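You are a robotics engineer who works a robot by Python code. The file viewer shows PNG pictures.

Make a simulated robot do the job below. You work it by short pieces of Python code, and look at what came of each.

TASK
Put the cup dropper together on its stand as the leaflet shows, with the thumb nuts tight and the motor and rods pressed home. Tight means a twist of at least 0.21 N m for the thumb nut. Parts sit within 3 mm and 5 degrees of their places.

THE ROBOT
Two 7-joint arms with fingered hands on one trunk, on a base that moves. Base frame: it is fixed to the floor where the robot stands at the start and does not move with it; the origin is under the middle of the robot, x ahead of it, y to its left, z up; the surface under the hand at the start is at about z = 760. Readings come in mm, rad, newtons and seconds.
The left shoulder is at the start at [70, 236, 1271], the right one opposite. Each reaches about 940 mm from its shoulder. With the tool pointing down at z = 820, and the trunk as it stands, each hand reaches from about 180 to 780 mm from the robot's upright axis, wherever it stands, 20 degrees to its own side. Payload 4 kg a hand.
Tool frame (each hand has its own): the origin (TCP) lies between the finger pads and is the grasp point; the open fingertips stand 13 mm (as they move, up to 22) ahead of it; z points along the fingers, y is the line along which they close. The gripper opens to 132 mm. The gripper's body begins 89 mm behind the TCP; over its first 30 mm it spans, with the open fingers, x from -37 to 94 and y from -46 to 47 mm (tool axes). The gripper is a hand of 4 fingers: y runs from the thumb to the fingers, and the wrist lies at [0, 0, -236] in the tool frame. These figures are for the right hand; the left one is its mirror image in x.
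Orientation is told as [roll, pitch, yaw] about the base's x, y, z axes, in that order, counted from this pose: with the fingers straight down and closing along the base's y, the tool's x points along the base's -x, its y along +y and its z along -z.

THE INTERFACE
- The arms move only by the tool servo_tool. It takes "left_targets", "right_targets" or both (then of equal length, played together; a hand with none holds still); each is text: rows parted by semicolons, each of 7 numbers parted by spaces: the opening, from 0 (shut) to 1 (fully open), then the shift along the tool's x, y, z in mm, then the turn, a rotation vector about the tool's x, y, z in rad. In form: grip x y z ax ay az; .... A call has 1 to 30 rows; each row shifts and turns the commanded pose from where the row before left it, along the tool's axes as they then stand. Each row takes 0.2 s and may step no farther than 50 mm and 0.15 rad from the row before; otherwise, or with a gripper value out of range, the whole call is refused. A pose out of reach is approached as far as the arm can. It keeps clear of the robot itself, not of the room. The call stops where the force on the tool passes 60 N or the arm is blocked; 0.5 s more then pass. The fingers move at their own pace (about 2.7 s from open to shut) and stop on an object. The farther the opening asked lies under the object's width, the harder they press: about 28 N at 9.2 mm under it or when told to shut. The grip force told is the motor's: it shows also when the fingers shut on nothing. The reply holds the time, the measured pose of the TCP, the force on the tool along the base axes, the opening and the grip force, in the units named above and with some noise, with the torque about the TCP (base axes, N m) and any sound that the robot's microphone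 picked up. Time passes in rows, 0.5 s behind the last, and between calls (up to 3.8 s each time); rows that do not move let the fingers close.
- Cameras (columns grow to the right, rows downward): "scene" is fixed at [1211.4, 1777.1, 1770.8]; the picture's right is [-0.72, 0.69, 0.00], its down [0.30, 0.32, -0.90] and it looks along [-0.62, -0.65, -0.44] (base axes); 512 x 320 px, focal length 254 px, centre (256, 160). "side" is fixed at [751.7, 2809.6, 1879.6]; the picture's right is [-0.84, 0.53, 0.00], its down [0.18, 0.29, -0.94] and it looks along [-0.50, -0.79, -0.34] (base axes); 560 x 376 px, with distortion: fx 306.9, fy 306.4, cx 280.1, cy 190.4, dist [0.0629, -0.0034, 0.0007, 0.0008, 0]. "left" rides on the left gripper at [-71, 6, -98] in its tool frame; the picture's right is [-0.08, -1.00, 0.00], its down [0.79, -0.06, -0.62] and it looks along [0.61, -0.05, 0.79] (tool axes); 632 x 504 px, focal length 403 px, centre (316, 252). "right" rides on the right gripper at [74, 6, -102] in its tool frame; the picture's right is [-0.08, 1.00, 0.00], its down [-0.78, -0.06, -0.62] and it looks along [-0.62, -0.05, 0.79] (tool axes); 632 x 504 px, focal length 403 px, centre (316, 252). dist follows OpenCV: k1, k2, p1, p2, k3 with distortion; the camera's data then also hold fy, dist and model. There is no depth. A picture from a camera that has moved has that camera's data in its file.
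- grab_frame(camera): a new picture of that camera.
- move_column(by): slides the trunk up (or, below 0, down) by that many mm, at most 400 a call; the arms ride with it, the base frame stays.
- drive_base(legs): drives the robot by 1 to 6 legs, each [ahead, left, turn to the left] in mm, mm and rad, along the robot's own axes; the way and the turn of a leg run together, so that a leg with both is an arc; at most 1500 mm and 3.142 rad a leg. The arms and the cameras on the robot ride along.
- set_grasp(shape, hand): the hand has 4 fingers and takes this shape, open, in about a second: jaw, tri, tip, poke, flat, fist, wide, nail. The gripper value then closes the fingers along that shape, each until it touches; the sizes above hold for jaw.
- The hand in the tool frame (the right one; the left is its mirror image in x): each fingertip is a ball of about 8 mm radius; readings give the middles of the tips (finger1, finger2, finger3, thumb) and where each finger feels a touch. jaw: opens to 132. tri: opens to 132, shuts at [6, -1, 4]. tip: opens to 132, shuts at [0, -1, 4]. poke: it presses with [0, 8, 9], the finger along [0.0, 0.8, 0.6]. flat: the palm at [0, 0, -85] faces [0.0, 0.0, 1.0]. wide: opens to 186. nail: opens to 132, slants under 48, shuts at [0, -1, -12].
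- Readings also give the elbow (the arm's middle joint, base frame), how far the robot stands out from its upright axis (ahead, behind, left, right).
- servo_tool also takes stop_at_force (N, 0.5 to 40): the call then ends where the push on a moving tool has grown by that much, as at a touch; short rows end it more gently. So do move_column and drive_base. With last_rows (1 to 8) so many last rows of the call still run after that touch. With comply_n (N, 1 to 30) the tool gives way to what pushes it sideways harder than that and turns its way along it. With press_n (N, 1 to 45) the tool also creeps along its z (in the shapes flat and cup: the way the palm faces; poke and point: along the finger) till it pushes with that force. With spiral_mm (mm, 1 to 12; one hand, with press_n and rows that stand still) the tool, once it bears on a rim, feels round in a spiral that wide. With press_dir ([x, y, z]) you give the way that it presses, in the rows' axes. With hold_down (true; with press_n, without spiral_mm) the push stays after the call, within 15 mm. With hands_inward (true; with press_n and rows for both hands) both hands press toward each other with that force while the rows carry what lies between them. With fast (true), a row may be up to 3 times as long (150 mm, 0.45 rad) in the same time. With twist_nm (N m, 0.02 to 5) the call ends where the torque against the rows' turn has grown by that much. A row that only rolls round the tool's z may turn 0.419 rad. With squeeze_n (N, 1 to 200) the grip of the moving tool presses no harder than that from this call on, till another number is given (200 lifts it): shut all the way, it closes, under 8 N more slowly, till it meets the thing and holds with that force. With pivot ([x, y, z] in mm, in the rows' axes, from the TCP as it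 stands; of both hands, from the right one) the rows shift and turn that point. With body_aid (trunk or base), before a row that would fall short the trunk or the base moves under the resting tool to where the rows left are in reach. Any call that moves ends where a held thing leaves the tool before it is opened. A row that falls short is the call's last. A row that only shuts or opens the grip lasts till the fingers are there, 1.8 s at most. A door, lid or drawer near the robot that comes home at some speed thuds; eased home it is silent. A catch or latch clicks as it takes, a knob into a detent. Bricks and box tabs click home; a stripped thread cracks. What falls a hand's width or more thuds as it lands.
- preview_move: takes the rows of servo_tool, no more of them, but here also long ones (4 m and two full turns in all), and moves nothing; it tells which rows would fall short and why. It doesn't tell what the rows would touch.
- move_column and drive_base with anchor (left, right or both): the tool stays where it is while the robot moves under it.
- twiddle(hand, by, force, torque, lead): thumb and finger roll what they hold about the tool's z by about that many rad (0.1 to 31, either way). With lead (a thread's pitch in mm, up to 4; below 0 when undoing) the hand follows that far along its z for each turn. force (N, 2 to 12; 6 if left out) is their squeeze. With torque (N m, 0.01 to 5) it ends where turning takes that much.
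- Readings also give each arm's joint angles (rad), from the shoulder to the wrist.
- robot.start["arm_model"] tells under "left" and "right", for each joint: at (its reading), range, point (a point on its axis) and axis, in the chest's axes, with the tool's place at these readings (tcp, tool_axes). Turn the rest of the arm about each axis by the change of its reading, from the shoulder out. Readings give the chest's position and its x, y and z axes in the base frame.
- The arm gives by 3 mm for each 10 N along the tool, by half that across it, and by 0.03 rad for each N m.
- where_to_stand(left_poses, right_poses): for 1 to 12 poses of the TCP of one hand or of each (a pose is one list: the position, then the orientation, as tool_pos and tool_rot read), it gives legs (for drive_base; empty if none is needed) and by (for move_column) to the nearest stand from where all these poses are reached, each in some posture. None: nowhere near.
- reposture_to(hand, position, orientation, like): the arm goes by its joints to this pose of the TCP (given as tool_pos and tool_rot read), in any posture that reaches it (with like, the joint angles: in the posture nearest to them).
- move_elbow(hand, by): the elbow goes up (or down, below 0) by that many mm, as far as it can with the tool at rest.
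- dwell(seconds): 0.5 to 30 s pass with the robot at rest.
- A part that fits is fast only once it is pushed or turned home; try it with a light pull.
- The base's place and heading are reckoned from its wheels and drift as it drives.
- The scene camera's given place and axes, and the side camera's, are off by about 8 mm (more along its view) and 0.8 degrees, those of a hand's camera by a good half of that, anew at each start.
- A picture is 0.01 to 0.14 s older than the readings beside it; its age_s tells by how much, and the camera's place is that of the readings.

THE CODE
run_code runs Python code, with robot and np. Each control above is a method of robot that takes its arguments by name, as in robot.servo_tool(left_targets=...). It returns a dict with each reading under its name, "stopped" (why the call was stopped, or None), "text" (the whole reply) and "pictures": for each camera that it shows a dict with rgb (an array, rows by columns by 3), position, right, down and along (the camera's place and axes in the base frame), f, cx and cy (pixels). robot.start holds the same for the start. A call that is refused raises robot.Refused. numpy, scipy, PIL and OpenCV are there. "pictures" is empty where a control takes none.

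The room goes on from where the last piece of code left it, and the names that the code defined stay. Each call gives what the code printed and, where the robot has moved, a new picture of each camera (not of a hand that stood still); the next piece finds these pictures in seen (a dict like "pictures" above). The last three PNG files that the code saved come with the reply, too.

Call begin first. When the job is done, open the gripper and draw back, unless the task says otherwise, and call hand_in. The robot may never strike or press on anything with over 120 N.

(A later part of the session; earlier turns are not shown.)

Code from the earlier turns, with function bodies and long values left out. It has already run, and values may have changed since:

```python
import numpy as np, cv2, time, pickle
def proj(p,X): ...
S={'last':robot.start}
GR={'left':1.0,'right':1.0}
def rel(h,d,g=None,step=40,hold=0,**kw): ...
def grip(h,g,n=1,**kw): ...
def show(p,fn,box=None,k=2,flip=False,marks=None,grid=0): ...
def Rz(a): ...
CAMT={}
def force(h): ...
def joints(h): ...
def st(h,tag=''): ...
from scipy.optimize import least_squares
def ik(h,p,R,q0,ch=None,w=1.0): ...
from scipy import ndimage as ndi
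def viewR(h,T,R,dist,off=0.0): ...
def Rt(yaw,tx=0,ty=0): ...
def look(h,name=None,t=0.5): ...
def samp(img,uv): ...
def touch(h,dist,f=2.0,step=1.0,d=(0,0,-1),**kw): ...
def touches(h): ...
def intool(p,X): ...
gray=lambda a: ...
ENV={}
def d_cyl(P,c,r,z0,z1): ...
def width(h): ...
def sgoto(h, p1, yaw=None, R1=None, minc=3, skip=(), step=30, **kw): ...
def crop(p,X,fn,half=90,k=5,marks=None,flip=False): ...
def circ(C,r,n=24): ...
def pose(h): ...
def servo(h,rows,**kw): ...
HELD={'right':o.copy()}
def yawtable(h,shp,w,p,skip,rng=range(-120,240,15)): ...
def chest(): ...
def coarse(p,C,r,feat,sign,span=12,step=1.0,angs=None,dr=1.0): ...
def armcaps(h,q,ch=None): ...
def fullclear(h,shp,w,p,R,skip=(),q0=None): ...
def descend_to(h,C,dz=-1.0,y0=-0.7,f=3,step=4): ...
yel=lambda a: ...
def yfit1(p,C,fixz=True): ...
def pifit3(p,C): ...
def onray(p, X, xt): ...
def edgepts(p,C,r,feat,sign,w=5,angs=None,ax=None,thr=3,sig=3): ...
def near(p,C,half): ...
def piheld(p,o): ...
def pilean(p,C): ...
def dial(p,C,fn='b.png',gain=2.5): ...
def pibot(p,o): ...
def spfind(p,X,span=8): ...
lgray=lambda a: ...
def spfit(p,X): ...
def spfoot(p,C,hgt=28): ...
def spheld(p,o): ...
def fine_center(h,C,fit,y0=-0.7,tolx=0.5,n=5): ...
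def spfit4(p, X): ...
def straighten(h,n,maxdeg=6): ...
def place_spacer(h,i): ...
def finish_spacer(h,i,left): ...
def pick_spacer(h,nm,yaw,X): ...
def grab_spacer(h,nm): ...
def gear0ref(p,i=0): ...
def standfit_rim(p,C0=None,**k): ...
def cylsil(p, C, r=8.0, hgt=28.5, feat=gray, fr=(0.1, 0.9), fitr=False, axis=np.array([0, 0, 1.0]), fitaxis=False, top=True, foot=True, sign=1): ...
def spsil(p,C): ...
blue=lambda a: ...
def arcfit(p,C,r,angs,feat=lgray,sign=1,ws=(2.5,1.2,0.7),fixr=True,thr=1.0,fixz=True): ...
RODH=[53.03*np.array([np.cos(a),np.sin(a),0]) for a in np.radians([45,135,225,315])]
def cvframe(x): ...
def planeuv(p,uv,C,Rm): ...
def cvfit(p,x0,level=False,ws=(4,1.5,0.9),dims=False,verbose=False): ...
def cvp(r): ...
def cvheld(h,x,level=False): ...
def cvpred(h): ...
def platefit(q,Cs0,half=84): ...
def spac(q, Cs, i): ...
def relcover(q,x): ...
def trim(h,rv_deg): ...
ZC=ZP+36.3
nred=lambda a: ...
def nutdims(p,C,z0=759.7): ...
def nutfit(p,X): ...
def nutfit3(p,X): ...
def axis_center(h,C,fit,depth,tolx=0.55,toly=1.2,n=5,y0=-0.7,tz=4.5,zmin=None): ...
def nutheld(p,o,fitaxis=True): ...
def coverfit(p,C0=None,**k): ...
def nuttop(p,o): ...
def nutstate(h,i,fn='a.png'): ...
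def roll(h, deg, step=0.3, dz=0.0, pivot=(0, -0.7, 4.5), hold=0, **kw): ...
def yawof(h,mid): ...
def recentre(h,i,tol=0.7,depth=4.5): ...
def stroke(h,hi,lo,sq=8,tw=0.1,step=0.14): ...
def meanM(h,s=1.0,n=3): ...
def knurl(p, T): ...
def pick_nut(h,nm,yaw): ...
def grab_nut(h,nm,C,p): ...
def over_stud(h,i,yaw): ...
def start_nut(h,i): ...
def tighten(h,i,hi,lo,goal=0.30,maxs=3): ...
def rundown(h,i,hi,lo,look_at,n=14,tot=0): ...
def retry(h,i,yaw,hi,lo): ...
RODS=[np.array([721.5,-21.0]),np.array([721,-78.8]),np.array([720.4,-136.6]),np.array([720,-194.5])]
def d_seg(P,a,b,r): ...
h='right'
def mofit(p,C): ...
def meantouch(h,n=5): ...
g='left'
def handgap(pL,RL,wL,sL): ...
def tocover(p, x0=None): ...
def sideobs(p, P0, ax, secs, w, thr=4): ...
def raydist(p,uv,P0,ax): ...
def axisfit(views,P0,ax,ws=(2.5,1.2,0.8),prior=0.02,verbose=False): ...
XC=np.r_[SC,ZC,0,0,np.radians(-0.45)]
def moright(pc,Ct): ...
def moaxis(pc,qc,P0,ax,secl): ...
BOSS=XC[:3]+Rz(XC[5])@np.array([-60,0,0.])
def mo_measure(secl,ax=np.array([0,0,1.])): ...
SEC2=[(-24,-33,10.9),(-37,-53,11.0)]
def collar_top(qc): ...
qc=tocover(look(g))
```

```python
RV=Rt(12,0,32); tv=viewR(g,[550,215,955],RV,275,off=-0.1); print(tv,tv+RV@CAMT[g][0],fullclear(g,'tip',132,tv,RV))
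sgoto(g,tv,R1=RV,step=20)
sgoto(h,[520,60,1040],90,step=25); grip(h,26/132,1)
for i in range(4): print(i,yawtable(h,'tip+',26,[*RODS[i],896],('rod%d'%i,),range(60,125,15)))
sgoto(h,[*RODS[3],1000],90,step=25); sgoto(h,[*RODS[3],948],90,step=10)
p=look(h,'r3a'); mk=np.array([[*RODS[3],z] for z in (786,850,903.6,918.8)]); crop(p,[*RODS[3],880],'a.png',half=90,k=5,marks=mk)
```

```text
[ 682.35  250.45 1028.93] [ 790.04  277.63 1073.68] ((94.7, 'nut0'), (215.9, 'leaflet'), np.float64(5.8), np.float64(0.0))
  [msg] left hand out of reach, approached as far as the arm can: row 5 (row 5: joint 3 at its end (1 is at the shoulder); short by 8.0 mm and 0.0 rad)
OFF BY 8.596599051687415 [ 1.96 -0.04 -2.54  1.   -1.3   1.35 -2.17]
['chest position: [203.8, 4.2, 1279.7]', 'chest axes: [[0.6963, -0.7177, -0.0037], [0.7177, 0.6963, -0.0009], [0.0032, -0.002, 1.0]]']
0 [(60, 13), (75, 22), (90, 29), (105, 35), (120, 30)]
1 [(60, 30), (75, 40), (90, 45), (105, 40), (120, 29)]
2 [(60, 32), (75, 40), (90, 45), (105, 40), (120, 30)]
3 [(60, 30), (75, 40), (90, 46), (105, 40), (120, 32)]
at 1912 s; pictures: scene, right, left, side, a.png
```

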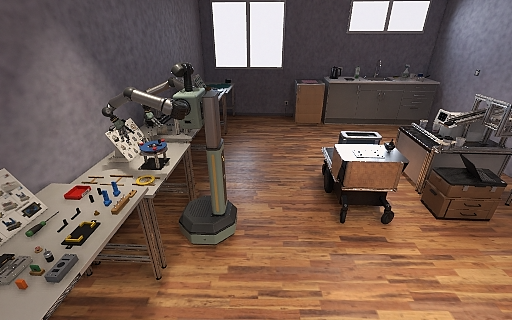

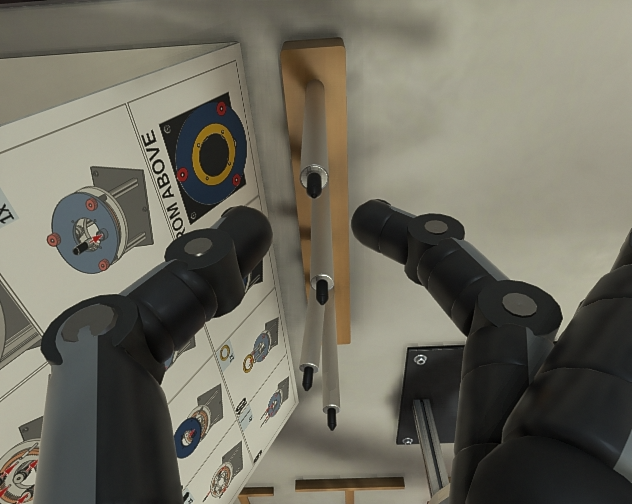

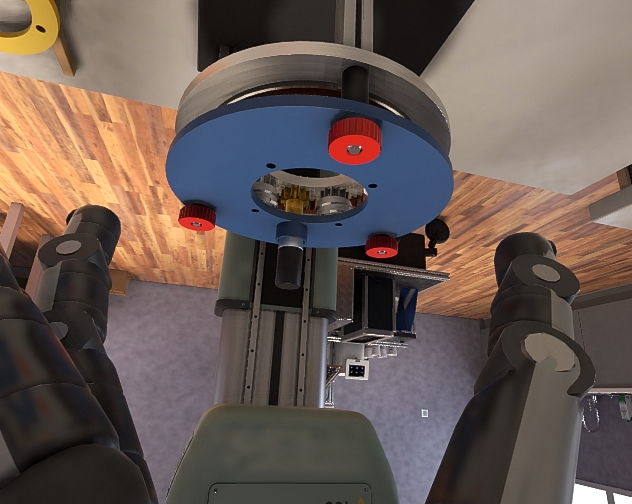

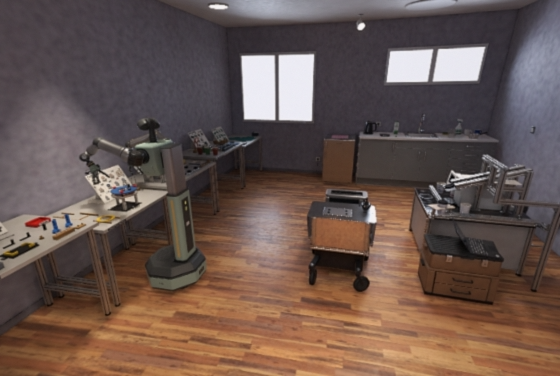

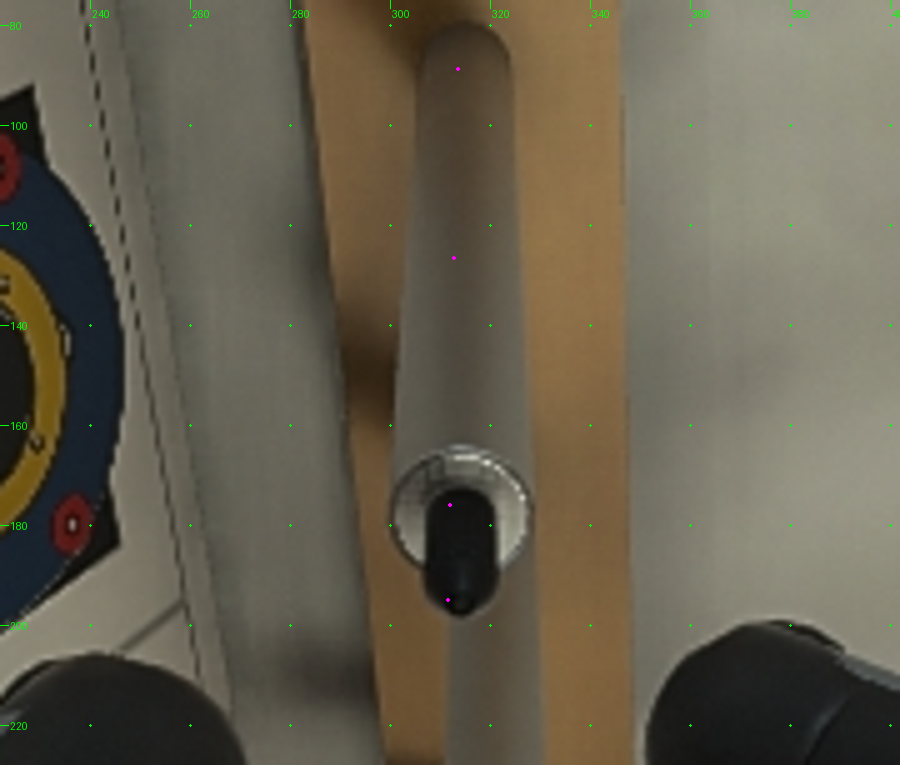

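```python
ZR=903.8
def rodfit(p,C):
    C,rr,e,n=arcfit(p,C,3.0,near(p,C,72),feat=lgray,sign=1,ws=(2.0,1.0,0.6))
    o=arcfit(p,C,5.9,np.r_[near(p,C,20)+90,near(p,C,20)-90,near(p,C,50)],feat=gray,sign=0,ws=(0.8,),fixr=False)
    return C,(round(e,2),n,round(o[1],2))
def rodfind(p,X,span=6):
    C,sc=coarse(p,np.array([X[0],X[1],ZR]),3.0,lgray,1,span=span,step=0.4,angs=near(p,X,85),dr=0.7); return rodfit(p,C)
C,e=rodfind(p,np.r_[RODS[3],ZR]); print(C,e)
descend_to(h,C,dz=18,step=5); p=look(h); C,e=rodfind(p,C,3); print(C,e)
descend_to(h,C,dz=-7.5,step=3); p,C=axis_center(h,C,lambda p,C:rodfind(p,C,3),12.0); o0=intool(p,C); print(o0)
crop(p,C,'a.png',half=80,k=6,marks=np.vstack([circ(C,3,8),circ(C,6,12)]))
```

```text
[ 719.13 -193.03  903.8 ] (np.float64(0.05), 37, np.float64(5.44))
[ 719.79 -192.95  903.8 ] (np.float64(0.05), 37, np.float64(6.01))
  C [ 719.18 -192.99  903.8 ] off [-0.17  0.42 -0.  ] dz 0.3 (np.float64(0.06), 37, np.float64(6.08))
[-0.2  -0.33 -7.8 ]
at 1919 s; pictures: scene, right, side, a.png
```

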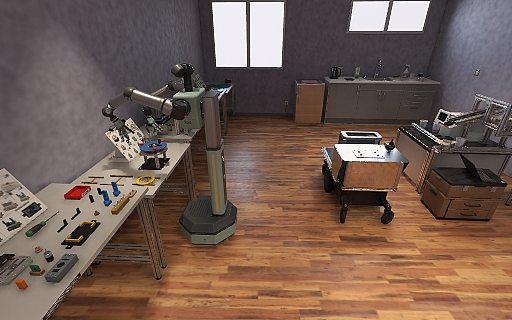

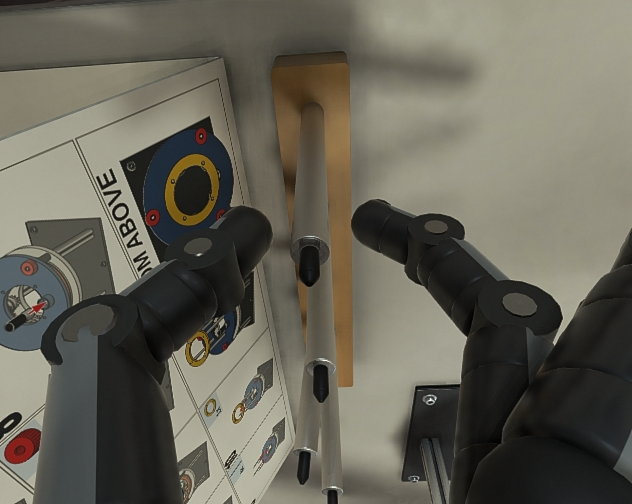

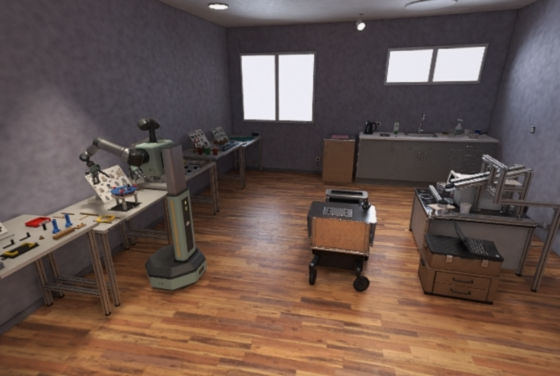

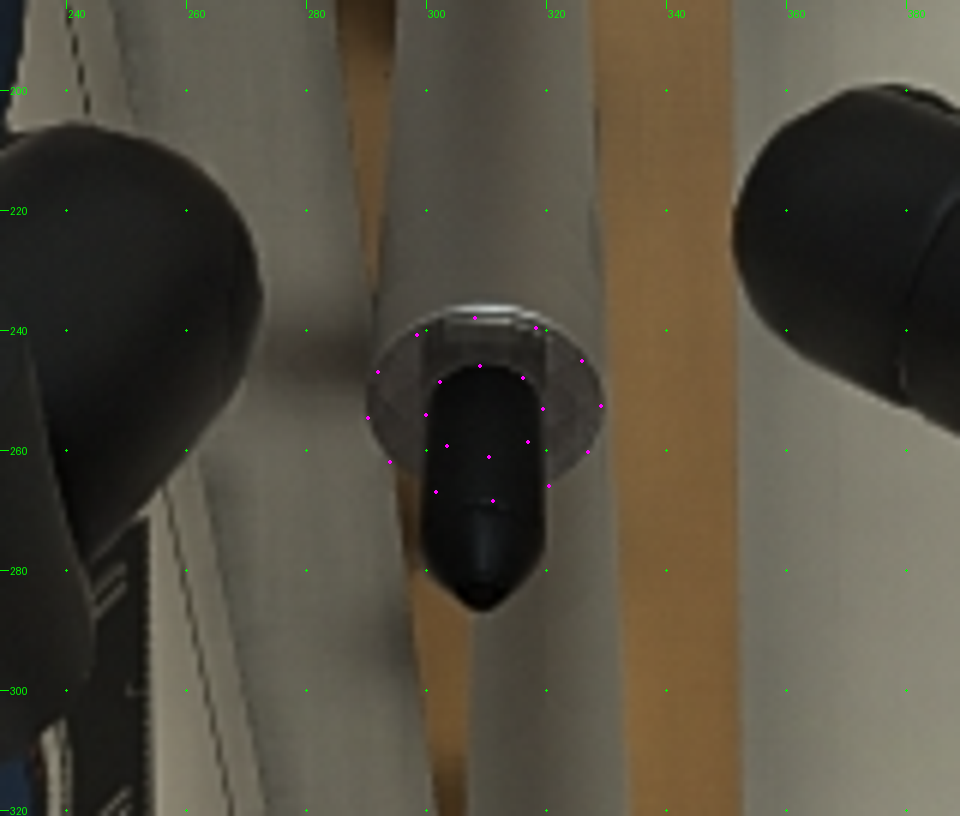

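```python
grip(h,0.0,4,squeeze_n=10); mt=meantouch(h,4); print(mt,width(h),force(h),S['last'][h+'_finger_force'])
p=look(h,'rod_ref'); C,e=rodfind(p,C,3); HELD[h]=intool(p,C); print(HELD[h],e)
if max(abs(mt[0][0][0]),abs(mt[0][1][0]))<1.8:
    r=rel(h,[0,0,36],step=3,stop_at_force=5); st(h); print(touches(h))
    p=look(h); show(p,'a.png',k=4,box=(220,60,400,300))
```

```text
([[1.0, 5.1, 5.2], [1.8, -6.1, 2.9]], [[-0.5, 10.1, 5.4], [-0.3, -13.3, 3.1]]) 7.5 [-0.69 -0.86  0.6 ] 9.7
[-0.17 -0.34 -7.81] (np.float64(0.04), 37, np.float64(6.2))
at 1923 s; pictures: scene, right, side
```

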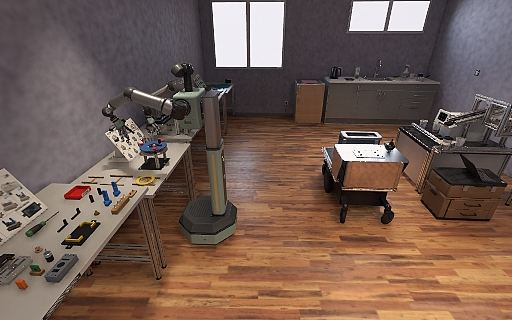

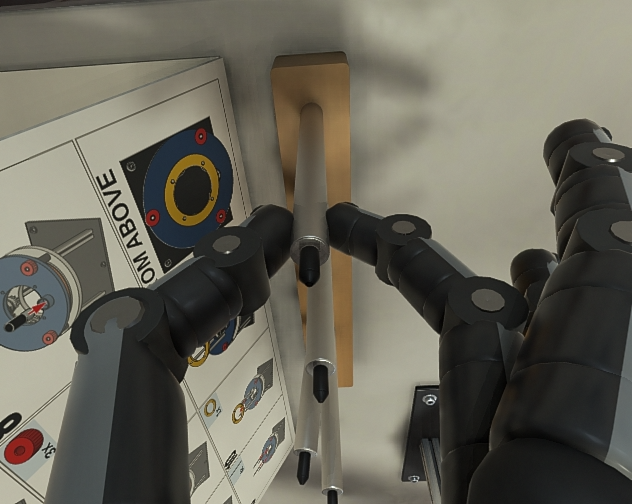

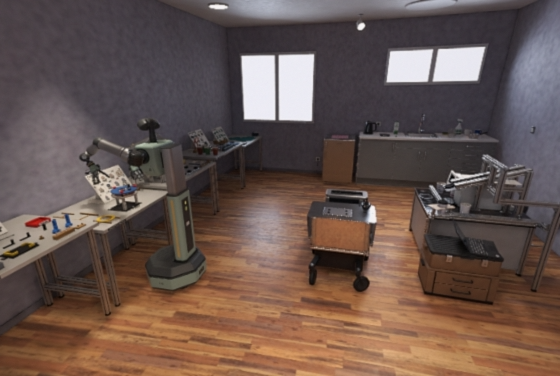

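```python
def pinch_true(h,r_obj,sq,w_open,tol=0.8,n=4):
    for i in range(n):
        grip(h,0.0,4,squeeze_n=sq); (t1,t2),(b1,b2)=meantouch(h,5); bx=(b1[0]+b2[0])/2
        ax=bx+((t1[0]+t2[0])/2-bx)*(6+r_obj)/6; print('  axis x %.1f'%ax,t1,t2,b1,b2,force(h))
        if abs(ax-bx)<tol*1.5 or i==n-1: return ax
        grip(h,w_open/132,3); t,R=pose(h); rel(h,(R@[(ax-bx)*0.8,0,0])*[1,1,0],step=1.5,hold=1)
grip(h,22/132,3); t,R=pose(h); rel(h,R@[2.7,0,0]+[0,0,1.5],hold=1)
ax_=pinch_true(h,6,10,22)
p=look(h,'rod_ref'); C,e=rodfind(p,C,4); C=onray(p,C,ax_); C,e=rodfit(p,C); HELD[h]=intool(p,C); print(HELD[h],e)
if abs(ax_)<1.6:
    r=rel(h,[0,0,36],step=3,stop_at_force=5); st(h); print(touches(h))
    p=look(h); show(p,'a.png',k=4,box=(220,60,400,300))
```

```text
axis x -2.1 [-1.1, 6.8, 4.1] [-1.2, -4.9, 3.0] [0.1, 11.8, 4.1] [-0.4, -11.6, 2.5] [-0.42 -0.43 -0.2 ]
  axis x 1.2 [0.0, 6.1, 3.8] [1.0, -6.0, 3.1] [-0.4, 11.6, 3.7] [-0.1, -12.7, 2.8] [-0.43  0.13  1.3 ]
  axis x -2.4 [-0.7, 6.7, 5.1] [-1.0, -5.1, 2.9] [0.7, 12.7, 4.8] [0.6, -12.3, 2.7] [-0.86  0.41 -0.3 ]
  axis x 3.3 [1.8, 5.9, 5.0] [2.1, -6.3, 2.8] [0.1, 11.6, 4.5] [1.1, -13.2, 3.0] [-0.27 -0.71  1.1 ]
[  3.13  -0.13 -10.65] (np.float64(0.05), 37, np.float64(5.9))
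at 1952 s; pictures: scene, side
```

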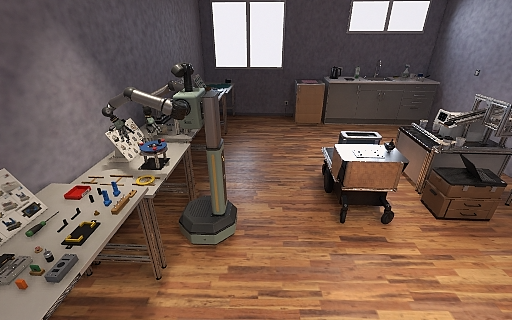

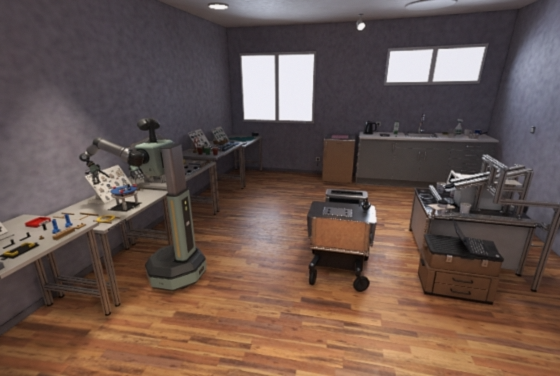

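```python
def pinch_true(h,sq,w_open,tol=0.9,n=4):
    for i in range(n):
        grip(h,0.0,4,squeeze_n=sq); (t1,t2),(b1,b2)=meantouch(h,5); bx=(b1[0]+b2[0])/2
        ax=(t1[0]+t2[0])/2; print('  axis x %.1f off %.1f'%(ax,ax-bx),t1,t2,b1,b2,force(h))
        if abs(ax-bx)<tol or i==n-1: return ax,ax-bx
        grip(h,w_open/132,3); t,R=pose(h); rel(h,(R@[(ax-bx)*0.75,0,0])*[1,1,0],step=1.5,hold=1)
grip(h,22/132,3); t,R=pose(h); rel(h,R@[1.1,0,0],hold=1)
ax_,off=pinch_true(h,10,22)
p=look(h,'rod_ref'); C,e=rodfind(p,C,5); C=onray(p,C,ax_); C,e=rodfit(p,C); HELD[h]=intool(p,C); print(HELD[h],e)
if abs(off)<1.2:
    r=rel(h,[0,0,36],step=3,stop_at_force=5); st(h); print(touches(h))
    p=look(h); show(p,'a.png',k=4,box=(220,60,400,300))
```

```text
axis x 2.0 off 2.1 [2.0, 6.0, 5.0] [2.1, -6.1, 3.1] [0.2, 10.9, 4.5] [-0.4, -12.4, 2.5] [-0.06 -0.5   1.4 ]
  axis x -0.5 off -1.1 [-1.0, 6.2, 5.2] [0.1, -6.2, 3.0] [0.6, 12.1, 5.3] [0.7, -13.2, 3.2] [-0.28 -0.01 -0.6 ]
  axis x 0.5 off 0.2 [0.1, 7.4, 4.6] [0.9, -4.7, 3.1] [0.6, 12.3, 4.9] [0.1, -11.8, 3.0] [-0.35 -0.08  0.3 ]
[ 0.41  1.39 -8.11] (np.float64(0.04), 37, np.float64(6.07))
 r t 1976.5 p [ 718.8 -194.6  934.2] rpy(deg) [-0.2 -0.1 90.2] F [-0.   0.8 -0.3] M [-0.01  0.04 -0.03] w 7.9 ff 10.4 stop None
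[None, [0.1, 6.1, 4.9], None, [2.1, -4.9, 4.2]]
at 1977 s; pictures: scene, right, side, a.png
```

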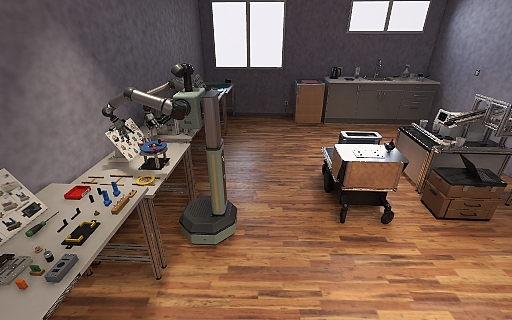

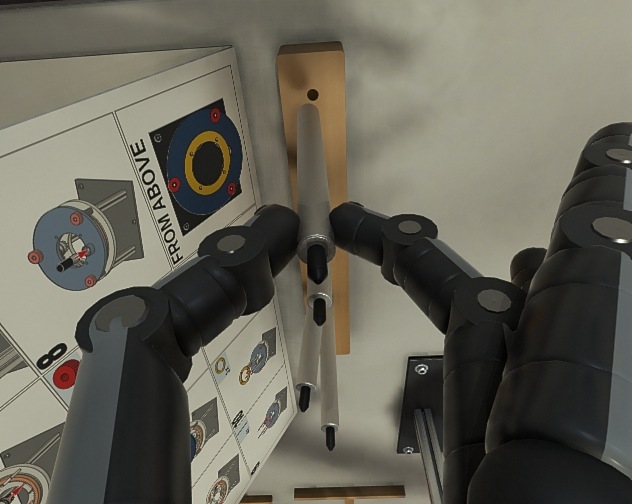

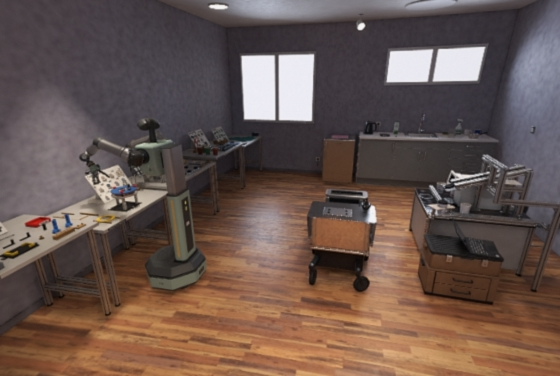

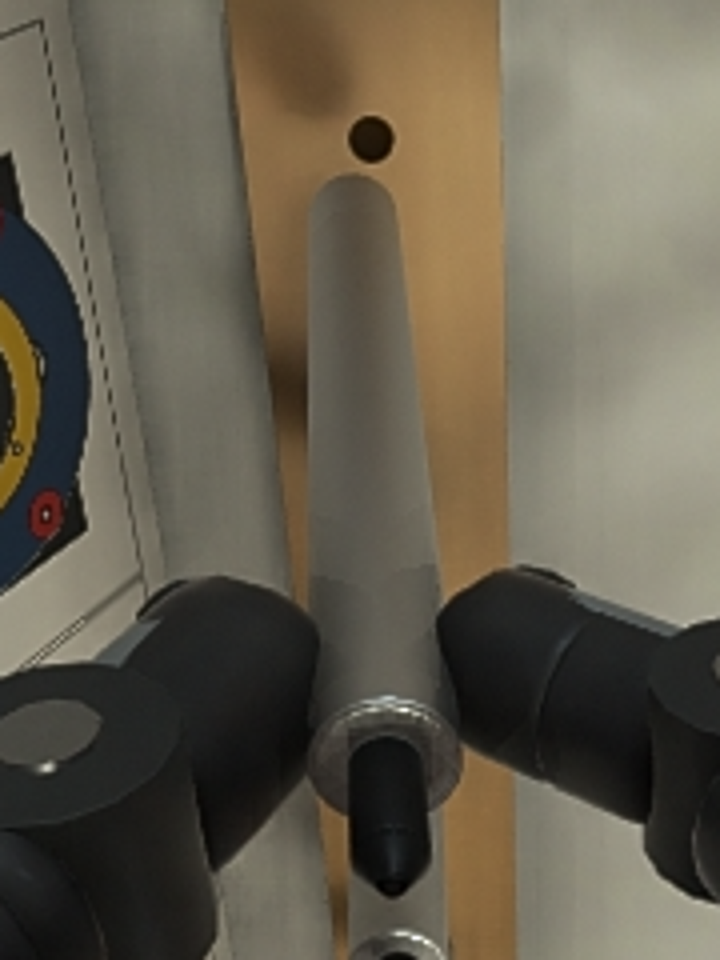

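```python
ENV.pop('rod3')
RH_=[XC[:3]+Rz(XC[5])@b for b in RODH]; print(RH_)
def carry_rod(i,z=1095):
    t,R=pose(h); sgoto(h,[t[0],t[1],1125],step=20,minc=0)
    sgoto(h,[RH_[i][0]+(0 if i in (0,3) else 10),100,1125],90,step=25)
    sgoto(h,[RH_[i][0]+(0 if i in (0,3) else 10),RH_[i][1],1125],90,step=20,skip=('motor',))
    sgoto(h,[*RH_[i][:2],z],90,step=8); print('gap',handgap(*pose(g),132,'tip'))
carry_rod(0)
pc=tocover(look(h)); qc=tocover(look(g)); print(cvp(pc['cv']),cvp(qc['cv']))
Pt=pc['tool'][0]+pc['tool'][1]@HELD[h]
show(pc,'a.png',k=2,marks=proj(pc,np.array(RH_))); crop(qc,Pt-[0,0,115],'b.png',half=75,k=7,marks=np.array([Pt-[0,0,s] for s in (100,110,118,130)]+[RH_[0]]))
```

```text
[array([560.19, 249.6 , 931.9 ]), array([485.2 , 250.19, 931.9 ]), array([484.61, 175.2 , 931.9 ]), array([559.6 , 174.61, 931.9 ])]
  [msg] right hand out of reach, approached as far as the arm can: row 8 (row 8: the arm would meet the other arm; short by 5.0 mm and 0.0 rad)
  [msg] right hand out of reach, approached as far as the arm can: row 2 (row 2: the arm would meet the other arm; short by 5.0 mm and 0.0 rad)
OFF BY 19.67277758146719 [ 2.22 -0.04 -1.82  1.7  -1.19  0.6   0.21]
['chest position: [204.8, 3.4, 1281.5]', 'chest axes: [[0.6963, -0.7177, -0.0043], [0.7177, 0.6963, -0.0005], [0.0033, -0.0028, 1.0]]']
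gap 68.83892753918506
C [522.01 213.47 929.84] tilt [-0. -0.] ang -0.59  (0.21, 'OIhh', 192) C [521.94 212.82 932.27] tilt [-0.  0.] ang -0.72  (0.24, 'OOIIhhhh', 269)
at 1989 s; pictures: scene, right, side, a.png, b.png
```

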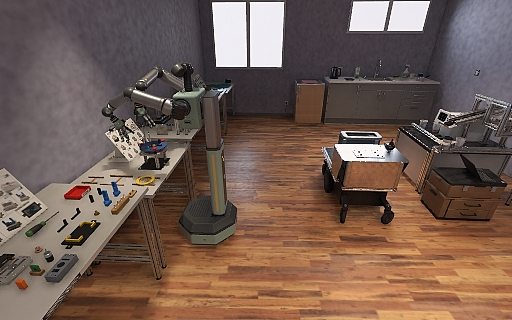

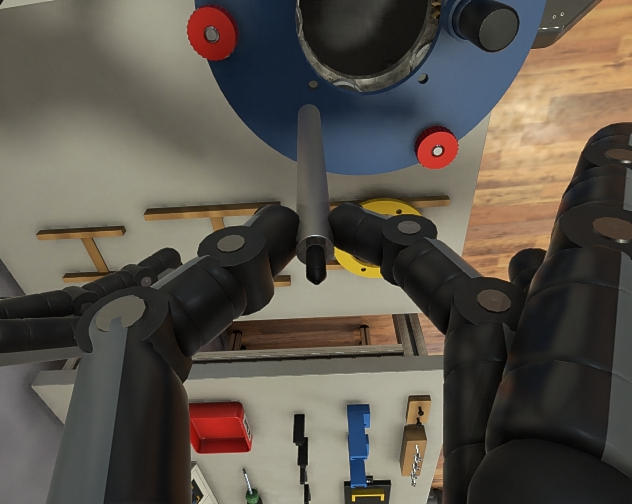

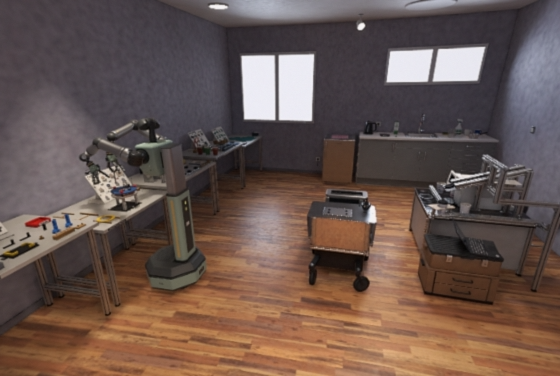

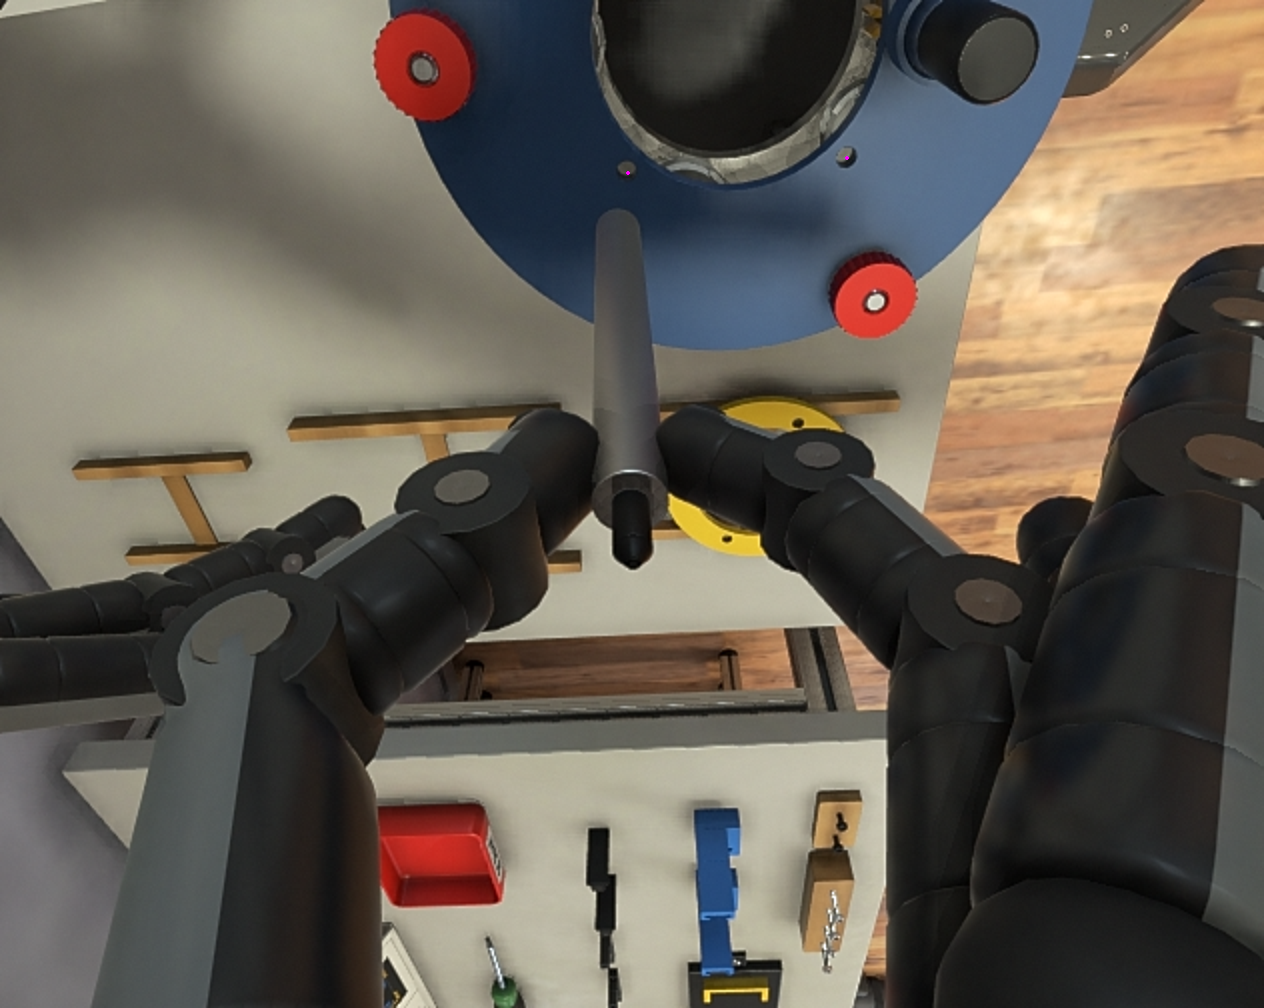

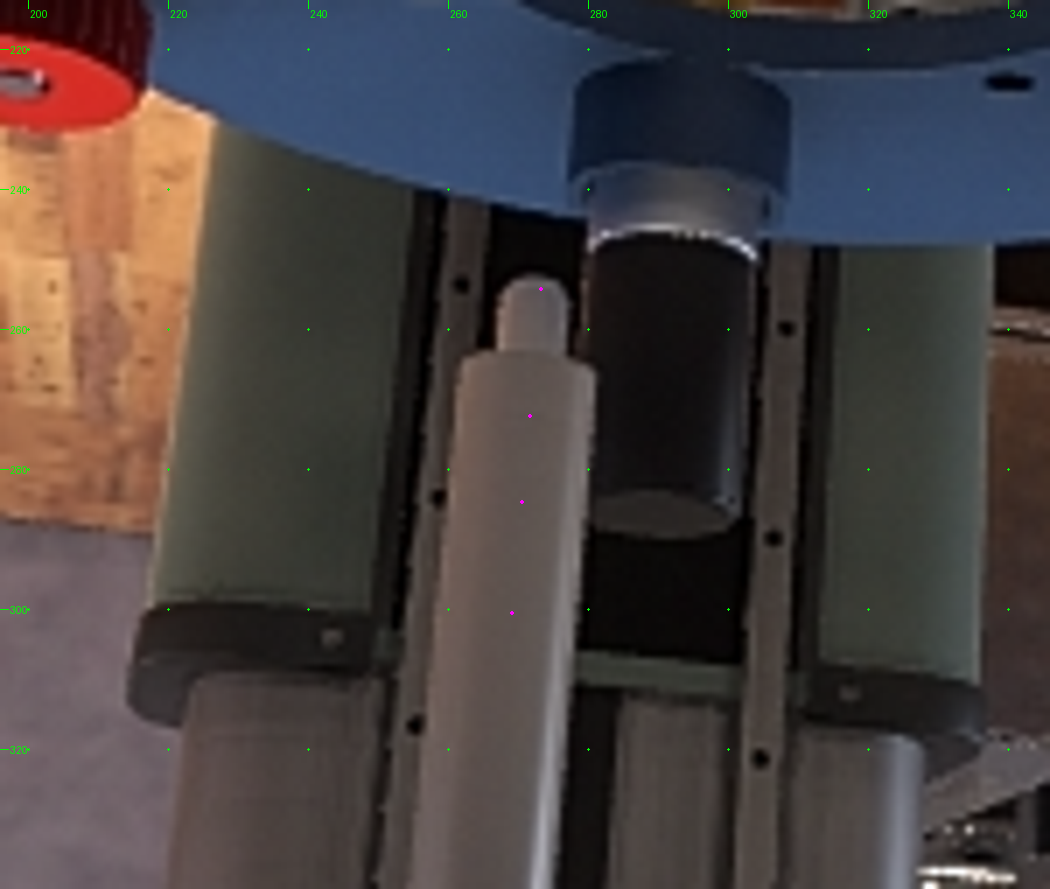

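```python
st(h); st(g)
def armgap(qL):
    a=armcaps('left',qL); b=armcaps('right',joints('right')); return float((np.linalg.norm(a[:,None,:3]-b[None,:,:3],axis=2)-a[:,3:4]-b[None,:,3]).min())
print('now',armgap(joints(g)))
for yw,ty,ds in ((35,28,265),(45,28,260),(45,20,260),(55,28,260)):
    R=Rt(yw,0,ty); t=viewR(g,[545,225,955],R,ds,off=-0.1); qq,e=ik(g,t,R,joints(g),w=3.0); print(yw,ty,t,t+R@CAMT[g][0],fullclear(g,'tip',132,t,R),handgap(t,R,132,'tip'),armgap(qq),qq)
```

```text
r t 1988.5 p [ 560.1  245.1 1114.3] rpy(deg) [-0.  -0.1 90.2] F [-0.2  0.8 -0.3] M [ 0.06  0.   -0.04] w 8.1 ff 9.8 stop None
 l t 1988.5 p [ 674.8  248.5 1032.1] rpy(deg) [ 0.1 32.3 12.5] F [ 0.6 -0.2  0.2] M [-0.02 -0.02  0.01] w 132.2 ff 0.1 stop None
now 4.255059942937024
35 28 [ 641.6   300.88 1033.36] [ 727.33  366.02 1085.74] ((88.5, 'nut0'), (291.5, 'wall'), np.float64(0.0), np.float64(0.32)) 55.23789440226862 96.8073900258571 [ 2.03  0.45 -2.24  1.5  -1.11  0.93 -1.51]
45 28 [ 624.03  313.28 1030.89] [ 697.14  392.33 1083.28] ((89.0, 'nut0'), (304.4, 'cover'), np.float64(0.0), np.float64(0.36)) 58.295197999004415 112.69226805760528 [ 2.01  0.62 -2.15  1.64 -1.11  0.8  -1.31]
45 20 [ 615.75  305.   1046.62] [ 682.96  378.15 1113.47] ((96.3, 'nut0'), (315.1, 'nut0'), np.float64(0.0), np.float64(0.35)) 34.01559152518076 68.03693371482836 [ 2.08  0.61 -2.12  1.78 -1.12  0.68 -1.19]
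55 28 [ 607.5   325.66 1030.89] [ 665.77  416.2  1083.28] ((96.1, 'nut0'), (303.7, 'cover'), np.float64(0.0), np.float64(0.35)) 67.11285929376918 122.96846168414606 [ 1.98  0.77 -2.06  1.78 -1.11  0.69 -1.13]
at 1989 s; pictures: none, as the robot has not moved
```

```python
RV=Rt(40,0,30); tv=viewR(g,[545,225,955],RV,280,off=-0.1); print(tv,handgap(tv,RV,132,'tip'))
sgoto(g,[665,320,1032],R1=Rt(25,0,31),step=15); sgoto(g,tv,R1=RV,step=15)
sgoto(h,[*RH_[0][:2],1080],90,step=8); st(h)
LR=121.0
def rodaxis(pc,qc,ax,lo=-118,verbose=False):
    t,R=pc['tool']; Pt=t+R@HELD[h]; Ct,e=rodfit(pc,Pt); uvt=proj(pc,Ct)
    x=np.r_[Ct,ax[0]/ax[2],ax[1]/ax[2]]; un=lambda x:(x[:3],np.r_[x[3:5],1]/np.linalg.norm(np.r_[x[3:5],1]))
    for w in (4,2,1.2,0.8):
        o=sideobs(qc,*un(x),[(-30,lo,6.0)],w); o2=sideobs(pc,*un(x),[(-28,lo,6.0)],w)
        def f(x):
            P,a=un(x); return np.r_[(raydist(qc,o,P,a)-o[:,3]*o[:,2])*0.4,(raydist(pc,o2,P,a)-o2[:,3]*o2[:,2])*0.4,(proj(pc,P)-uvt)*0.5,(x[2]-Pt[2])*0.3]
        s=least_squares(lambda x:np.r_[0.15*np.arcsinh(f(x)[:-3]/0.15),f(x)[-3:]],x,x_scale=[1,1,1,.01,.01]); x=s.x
    P,a=un(x); S['robs']=(o,o2)
    if verbose: print('    r',[round(float(np.median((raydist(q_,o_,P,a)*o_[:,3])[o_[:,3]==sg])),2) for q_,o_ in((qc,o),(pc,o2)) for sg in(1,-1)])
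    print('  rod top',P,'lean',np.degrees(a[:2]),'res',round(float(np.median(np.abs(s.fun))),2),len(o),len(o2),'in tool',intool(pc,P)); return P,a
def rod_measure(i,ax=None,lo=-118,verbose=False):
    pc=tocover(look(h)); qc=tocover(look(g)); ax=pc['tool'][1]@S['rax'] if ax is None else ax
    P,a=rodaxis(pc,qc,ax,lo,verbose); HELD[h]=intool(pc,P); S['rax']=pc['tool'][1].T@a
    print('   tip-hole',(P-a*(LR+8)-RH_[i]).round(2)); return pc,qc,P,a
pc,qc,P,ax=rod_measure(0,np.array([-0.02,0,1.]),verbose=True)
crop(qc,P-ax*95,'a.png',half=85,k=6,marks=np.array([P-ax*s for s in (LR,LR+8)]+list(circ(RH_[0],3.3,6)))); show(pc,'b.png',k=5,box=(240,70,390,300),marks=np.vstack([S['robs'][1][::3,:2],proj(pc,circ(RH_[0],3.3,6))]))
```

```text
[ 646.43  319.73 1035.97] 77.49543088551759
 r t 1993.2 p [ 560.   250.5 1079.8] rpy(deg) [ 0.1  0.1 89.7] F [-0.   0.3 -0.2] M [-0.01 -0.01  0.  ] w 8.1 ff 10.4 stop None
    r [6.01, 5.89, 6.2, 6.2]
  rod top [ 559.69  251.2  1088.68] lean [-1.51 -0.19] res 0.04 116 120 in tool [-1.73  1.32 -5.87]
   tip-hole [ 2.91  2.03 27.83]
at 1994 s; pictures: scene, right, left, side, a.png, b.png
```

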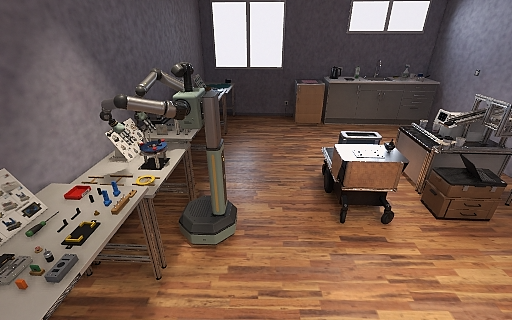

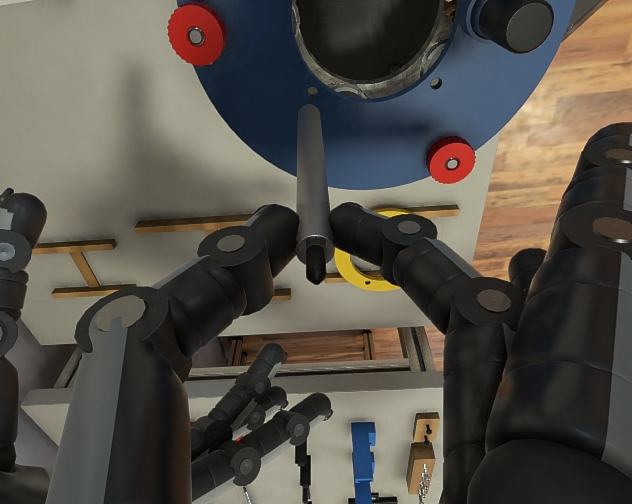

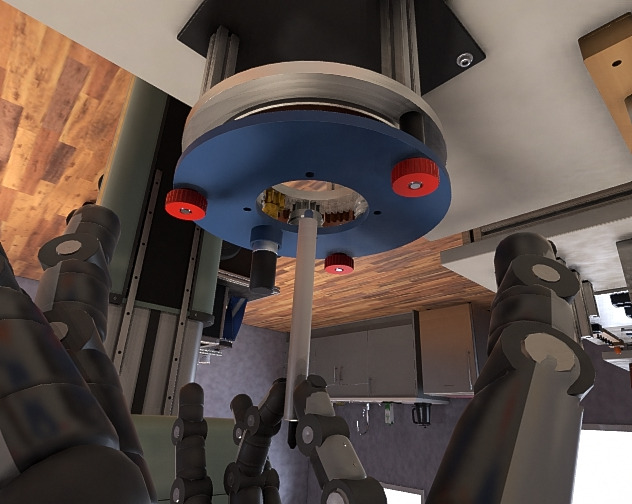

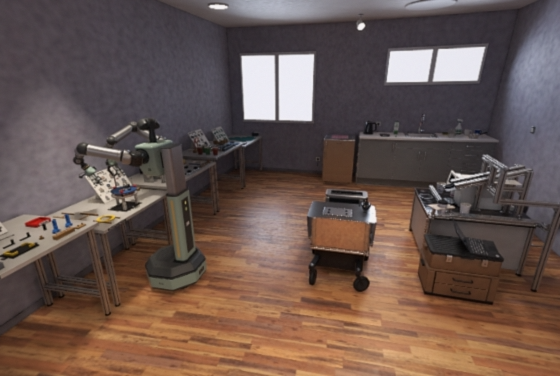

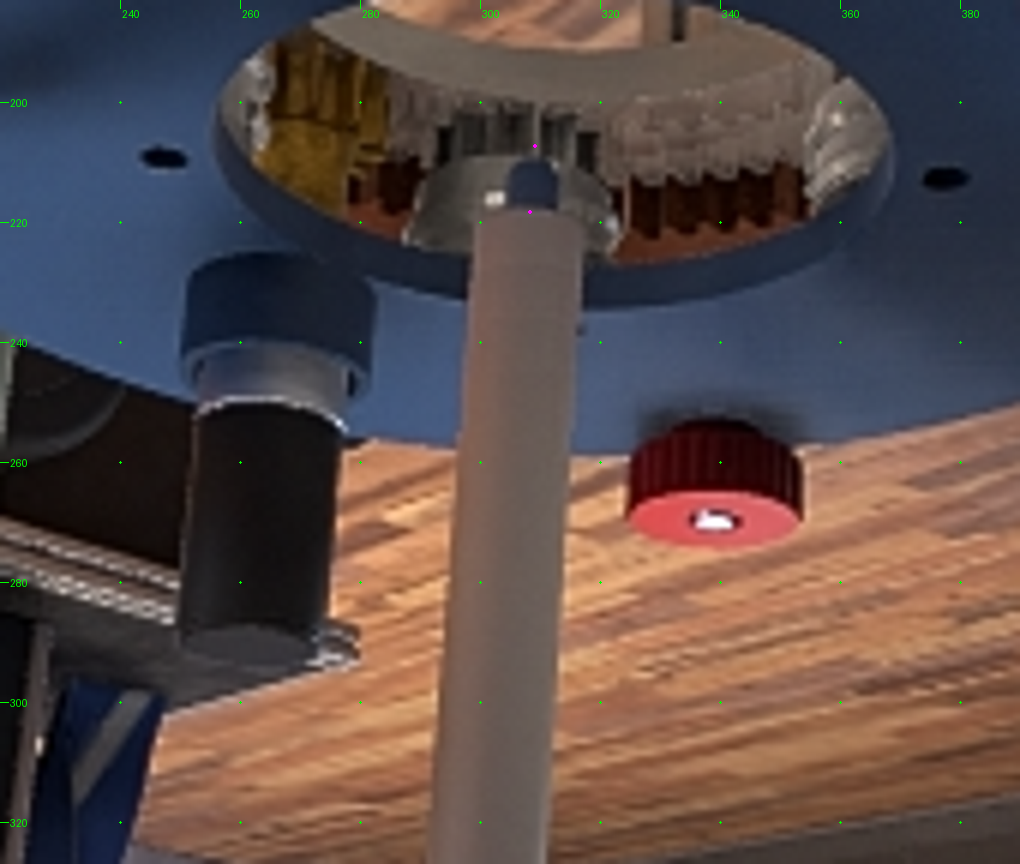

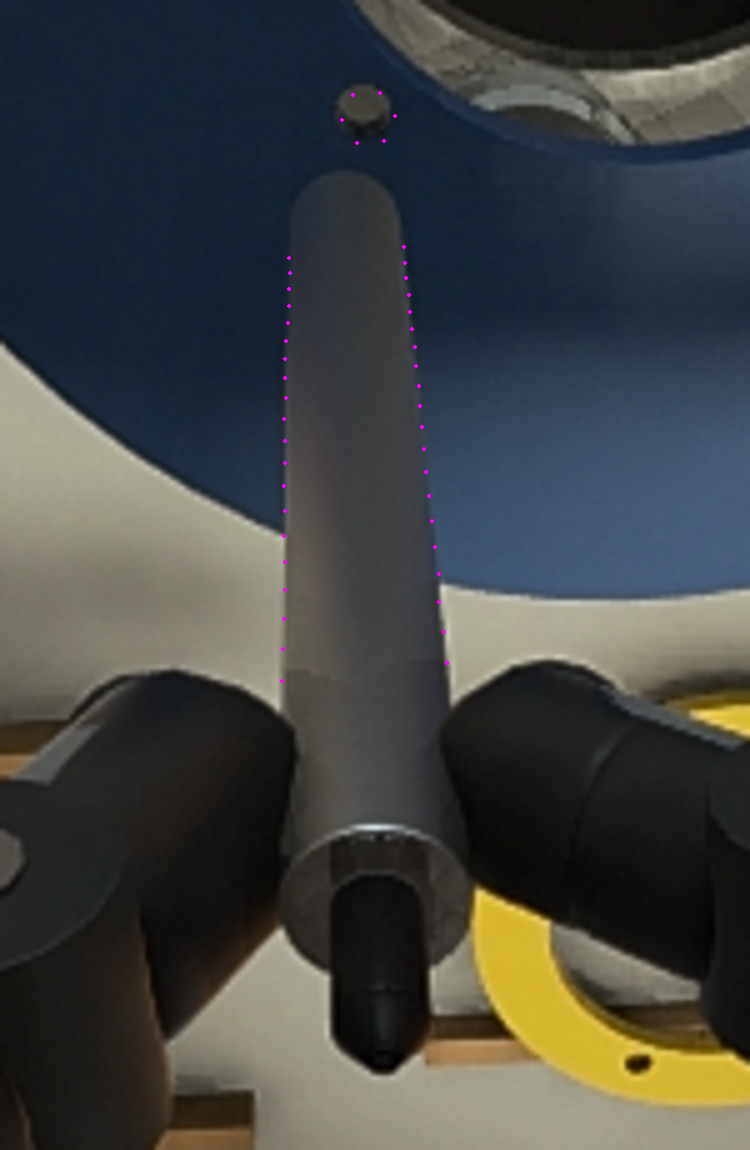

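```python
HD_={}
def tohole(p,key,i,update):
    q=tocover(p)
    if update:
        C,rr,e,n=arcfit(q,RH_[i],3.3,np.arange(0,360,10),feat=blue if key=='R' else lgray,sign=1,ws=(1.8,1.0,0.7),thr=2)
        print('    hole',key,(C-RH_[i])[:2].round(2),round(e,2),n)
        if n>=24 and e<0.3 and np.hypot(*(C-RH_[i])[:2])<2.2: HD_[key]=(RH_[i]-C)*[1,1,0]
    d=HD_.get(key,np.zeros(3)); q['position']=q['position']+d; q['tool']=(q['tool'][0]+d,q['tool'][1]); return q
def rod_measure(i,ax=None,lo=-118,verbose=False,update=False):
    pc=tohole(look(h),'R',i,update); qc=tohole(look(g),'L',i,update); ax=pc['tool'][1]@S['rax'] if ax is None else ax
    P,a=rodaxis(pc,qc,ax,lo,verbose); HELD[h]=intool(pc,P); S['rax']=pc['tool'][1].T@a
    # height of the body's lower end from the side view
    img=qc['rgb'].astype(float); ss=np.arange(112,130,0.05); v=qc['position']-P; e1=v-a*(v@a); e1/=np.linalg.norm(e1); e2=np.cross(a,e1)
    prof=sum(samp(img[...,ch],proj(qc,P-ss[:,None]*a+6*(np.cos(an)*e1+np.sin(an)*e2)))[:,None]*np.eye(3)[ch] for ch in range(3) for an in (-0.85,-0.75,0.75,0.85))
    gq=np.linalg.norm(ndi.gaussian_filter1d(prof,6,axis=0,order=1,mode='nearest'),axis=1); S['L']=ss[gq.argmax()]
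    print('   tip-hole',(P-a*(LR+8)-RH_[i]).round(2),'L %.1f'%S['L']); return pc,qc,P,a
def rod_align(i,ztip,tol=0.5,n=4,update=False):
    for it in range(n+1):
        pc,qc,P,a=rod_measure(i,update=update); tip=P-a*(LR+8); d=RH_[i]+[0,0,ztip]-tip
        if np.hypot(*a[:2])>np.radians(0.8):
            rv=np.cross(a,[0,0,1.]); t,R=pc['tool']; ang=np.linalg.norm(rv); k=int(ang/0.03)+1; piv=R.T@(tip-t)
            if ang<0.2 and it<n: servo(h,[[GR[h],0,0,0,*(R.T@rv/k)]]*k,pivot=list(map(float,piv)))
        elif np.hypot(*d[:2])<tol and abs(d[2])<1.5: break
        if it<n: rel(h,[d[0]*0.9,d[1]*0.9,d[2] if abs(d[2])>1.5 else 0],step=3,hold=1)
    return pc,qc,P,a
LR=120.0; HD_.clear()
pc,qc,P,ax=rod_align(0,16,tol=0.8,n=2,update=True)
pc,qc,P,ax=rod_align(0,2.5,tol=0.45,n=4)
crop(qc,RH_[0]+[0,0,10],'a.png',half=40,k=10,marks=np.array([P-ax*s for s in (LR,LR+8)]+list(circ(RH_[0],3.3,6))))
```

```text
hole R [ 0.57 -0.92] 0.1 35
    hole L [-0.33 -0.04] 0.14 33
  rod top [ 558.86  250.14 1090.75] lean [-1.51 -0.01] res 0.04 116 119 in tool [ 0.14  1.34 -7.74]
   tip-hole [ 2.04  0.55 30.89] L 124.1
    hole R [ 0.34 -0.94] 0.11 25
    hole L [-0.18 -0.03] 0.13 33
  rod top [ 560.2   248.6  1076.24] lean [-0.62 -0.08] res 0.04 114 120 in tool [ 0.5   1.39 -8.39]
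   tip-hole [ 1.39 -0.81 16.36] L 128.6
    hole R [ 0.4  -0.92] 0.08 26
    hole L [-0.19 -0.12] 0.13 33
  rod top [ 559.5   248.59 1076.57] lean [-0.64 -0.21] res 0.04 111 119 in tool [ 0.61  1.42 -8.6 ]
   tip-hole [ 0.73 -0.55 16.69] L 129.3
  rod top [ 559.45  248.6  1076.59] lean [-0.63 -0.22] res 0.04 112 120 in tool [ 0.55  1.41 -8.56]
   tip-hole [ 0.66 -0.52 16.7 ] L 129.2
  rod top [ 557.35  249.87 1063.2 ] lean [-0.62 -0.04] res 0.04 108 120 in tool [ 0.46  1.41 -8.45]
   tip-hole [-1.45  0.35  3.32] L 124.9
  rod top [ 558.03  250.21 1062.17] lean [-0.62 -0.03] res 0.04 108 120 in tool [ 0.32  1.39 -8.28]
   tip-hole [-0.79  0.67  2.28] L 123.5
  rod top [ 559.57  249.48 1062.26] lean [-0.56  0.02] res 0.04 114 120 in tool [ 0.34  1.39 -8.28]
   tip-hole [ 0.62 -0.17  2.38] L 123.2
  rod top [ 558.85  249.72 1061.16] lean [-0.56  0.1 ] res 0.04 114 120 in tool [ 0.19  1.38 -8.12]
   tip-hole [-0.1  -0.1   1.27] L 122.8
at 2008 s; pictures: scene, right, side, a.png
```

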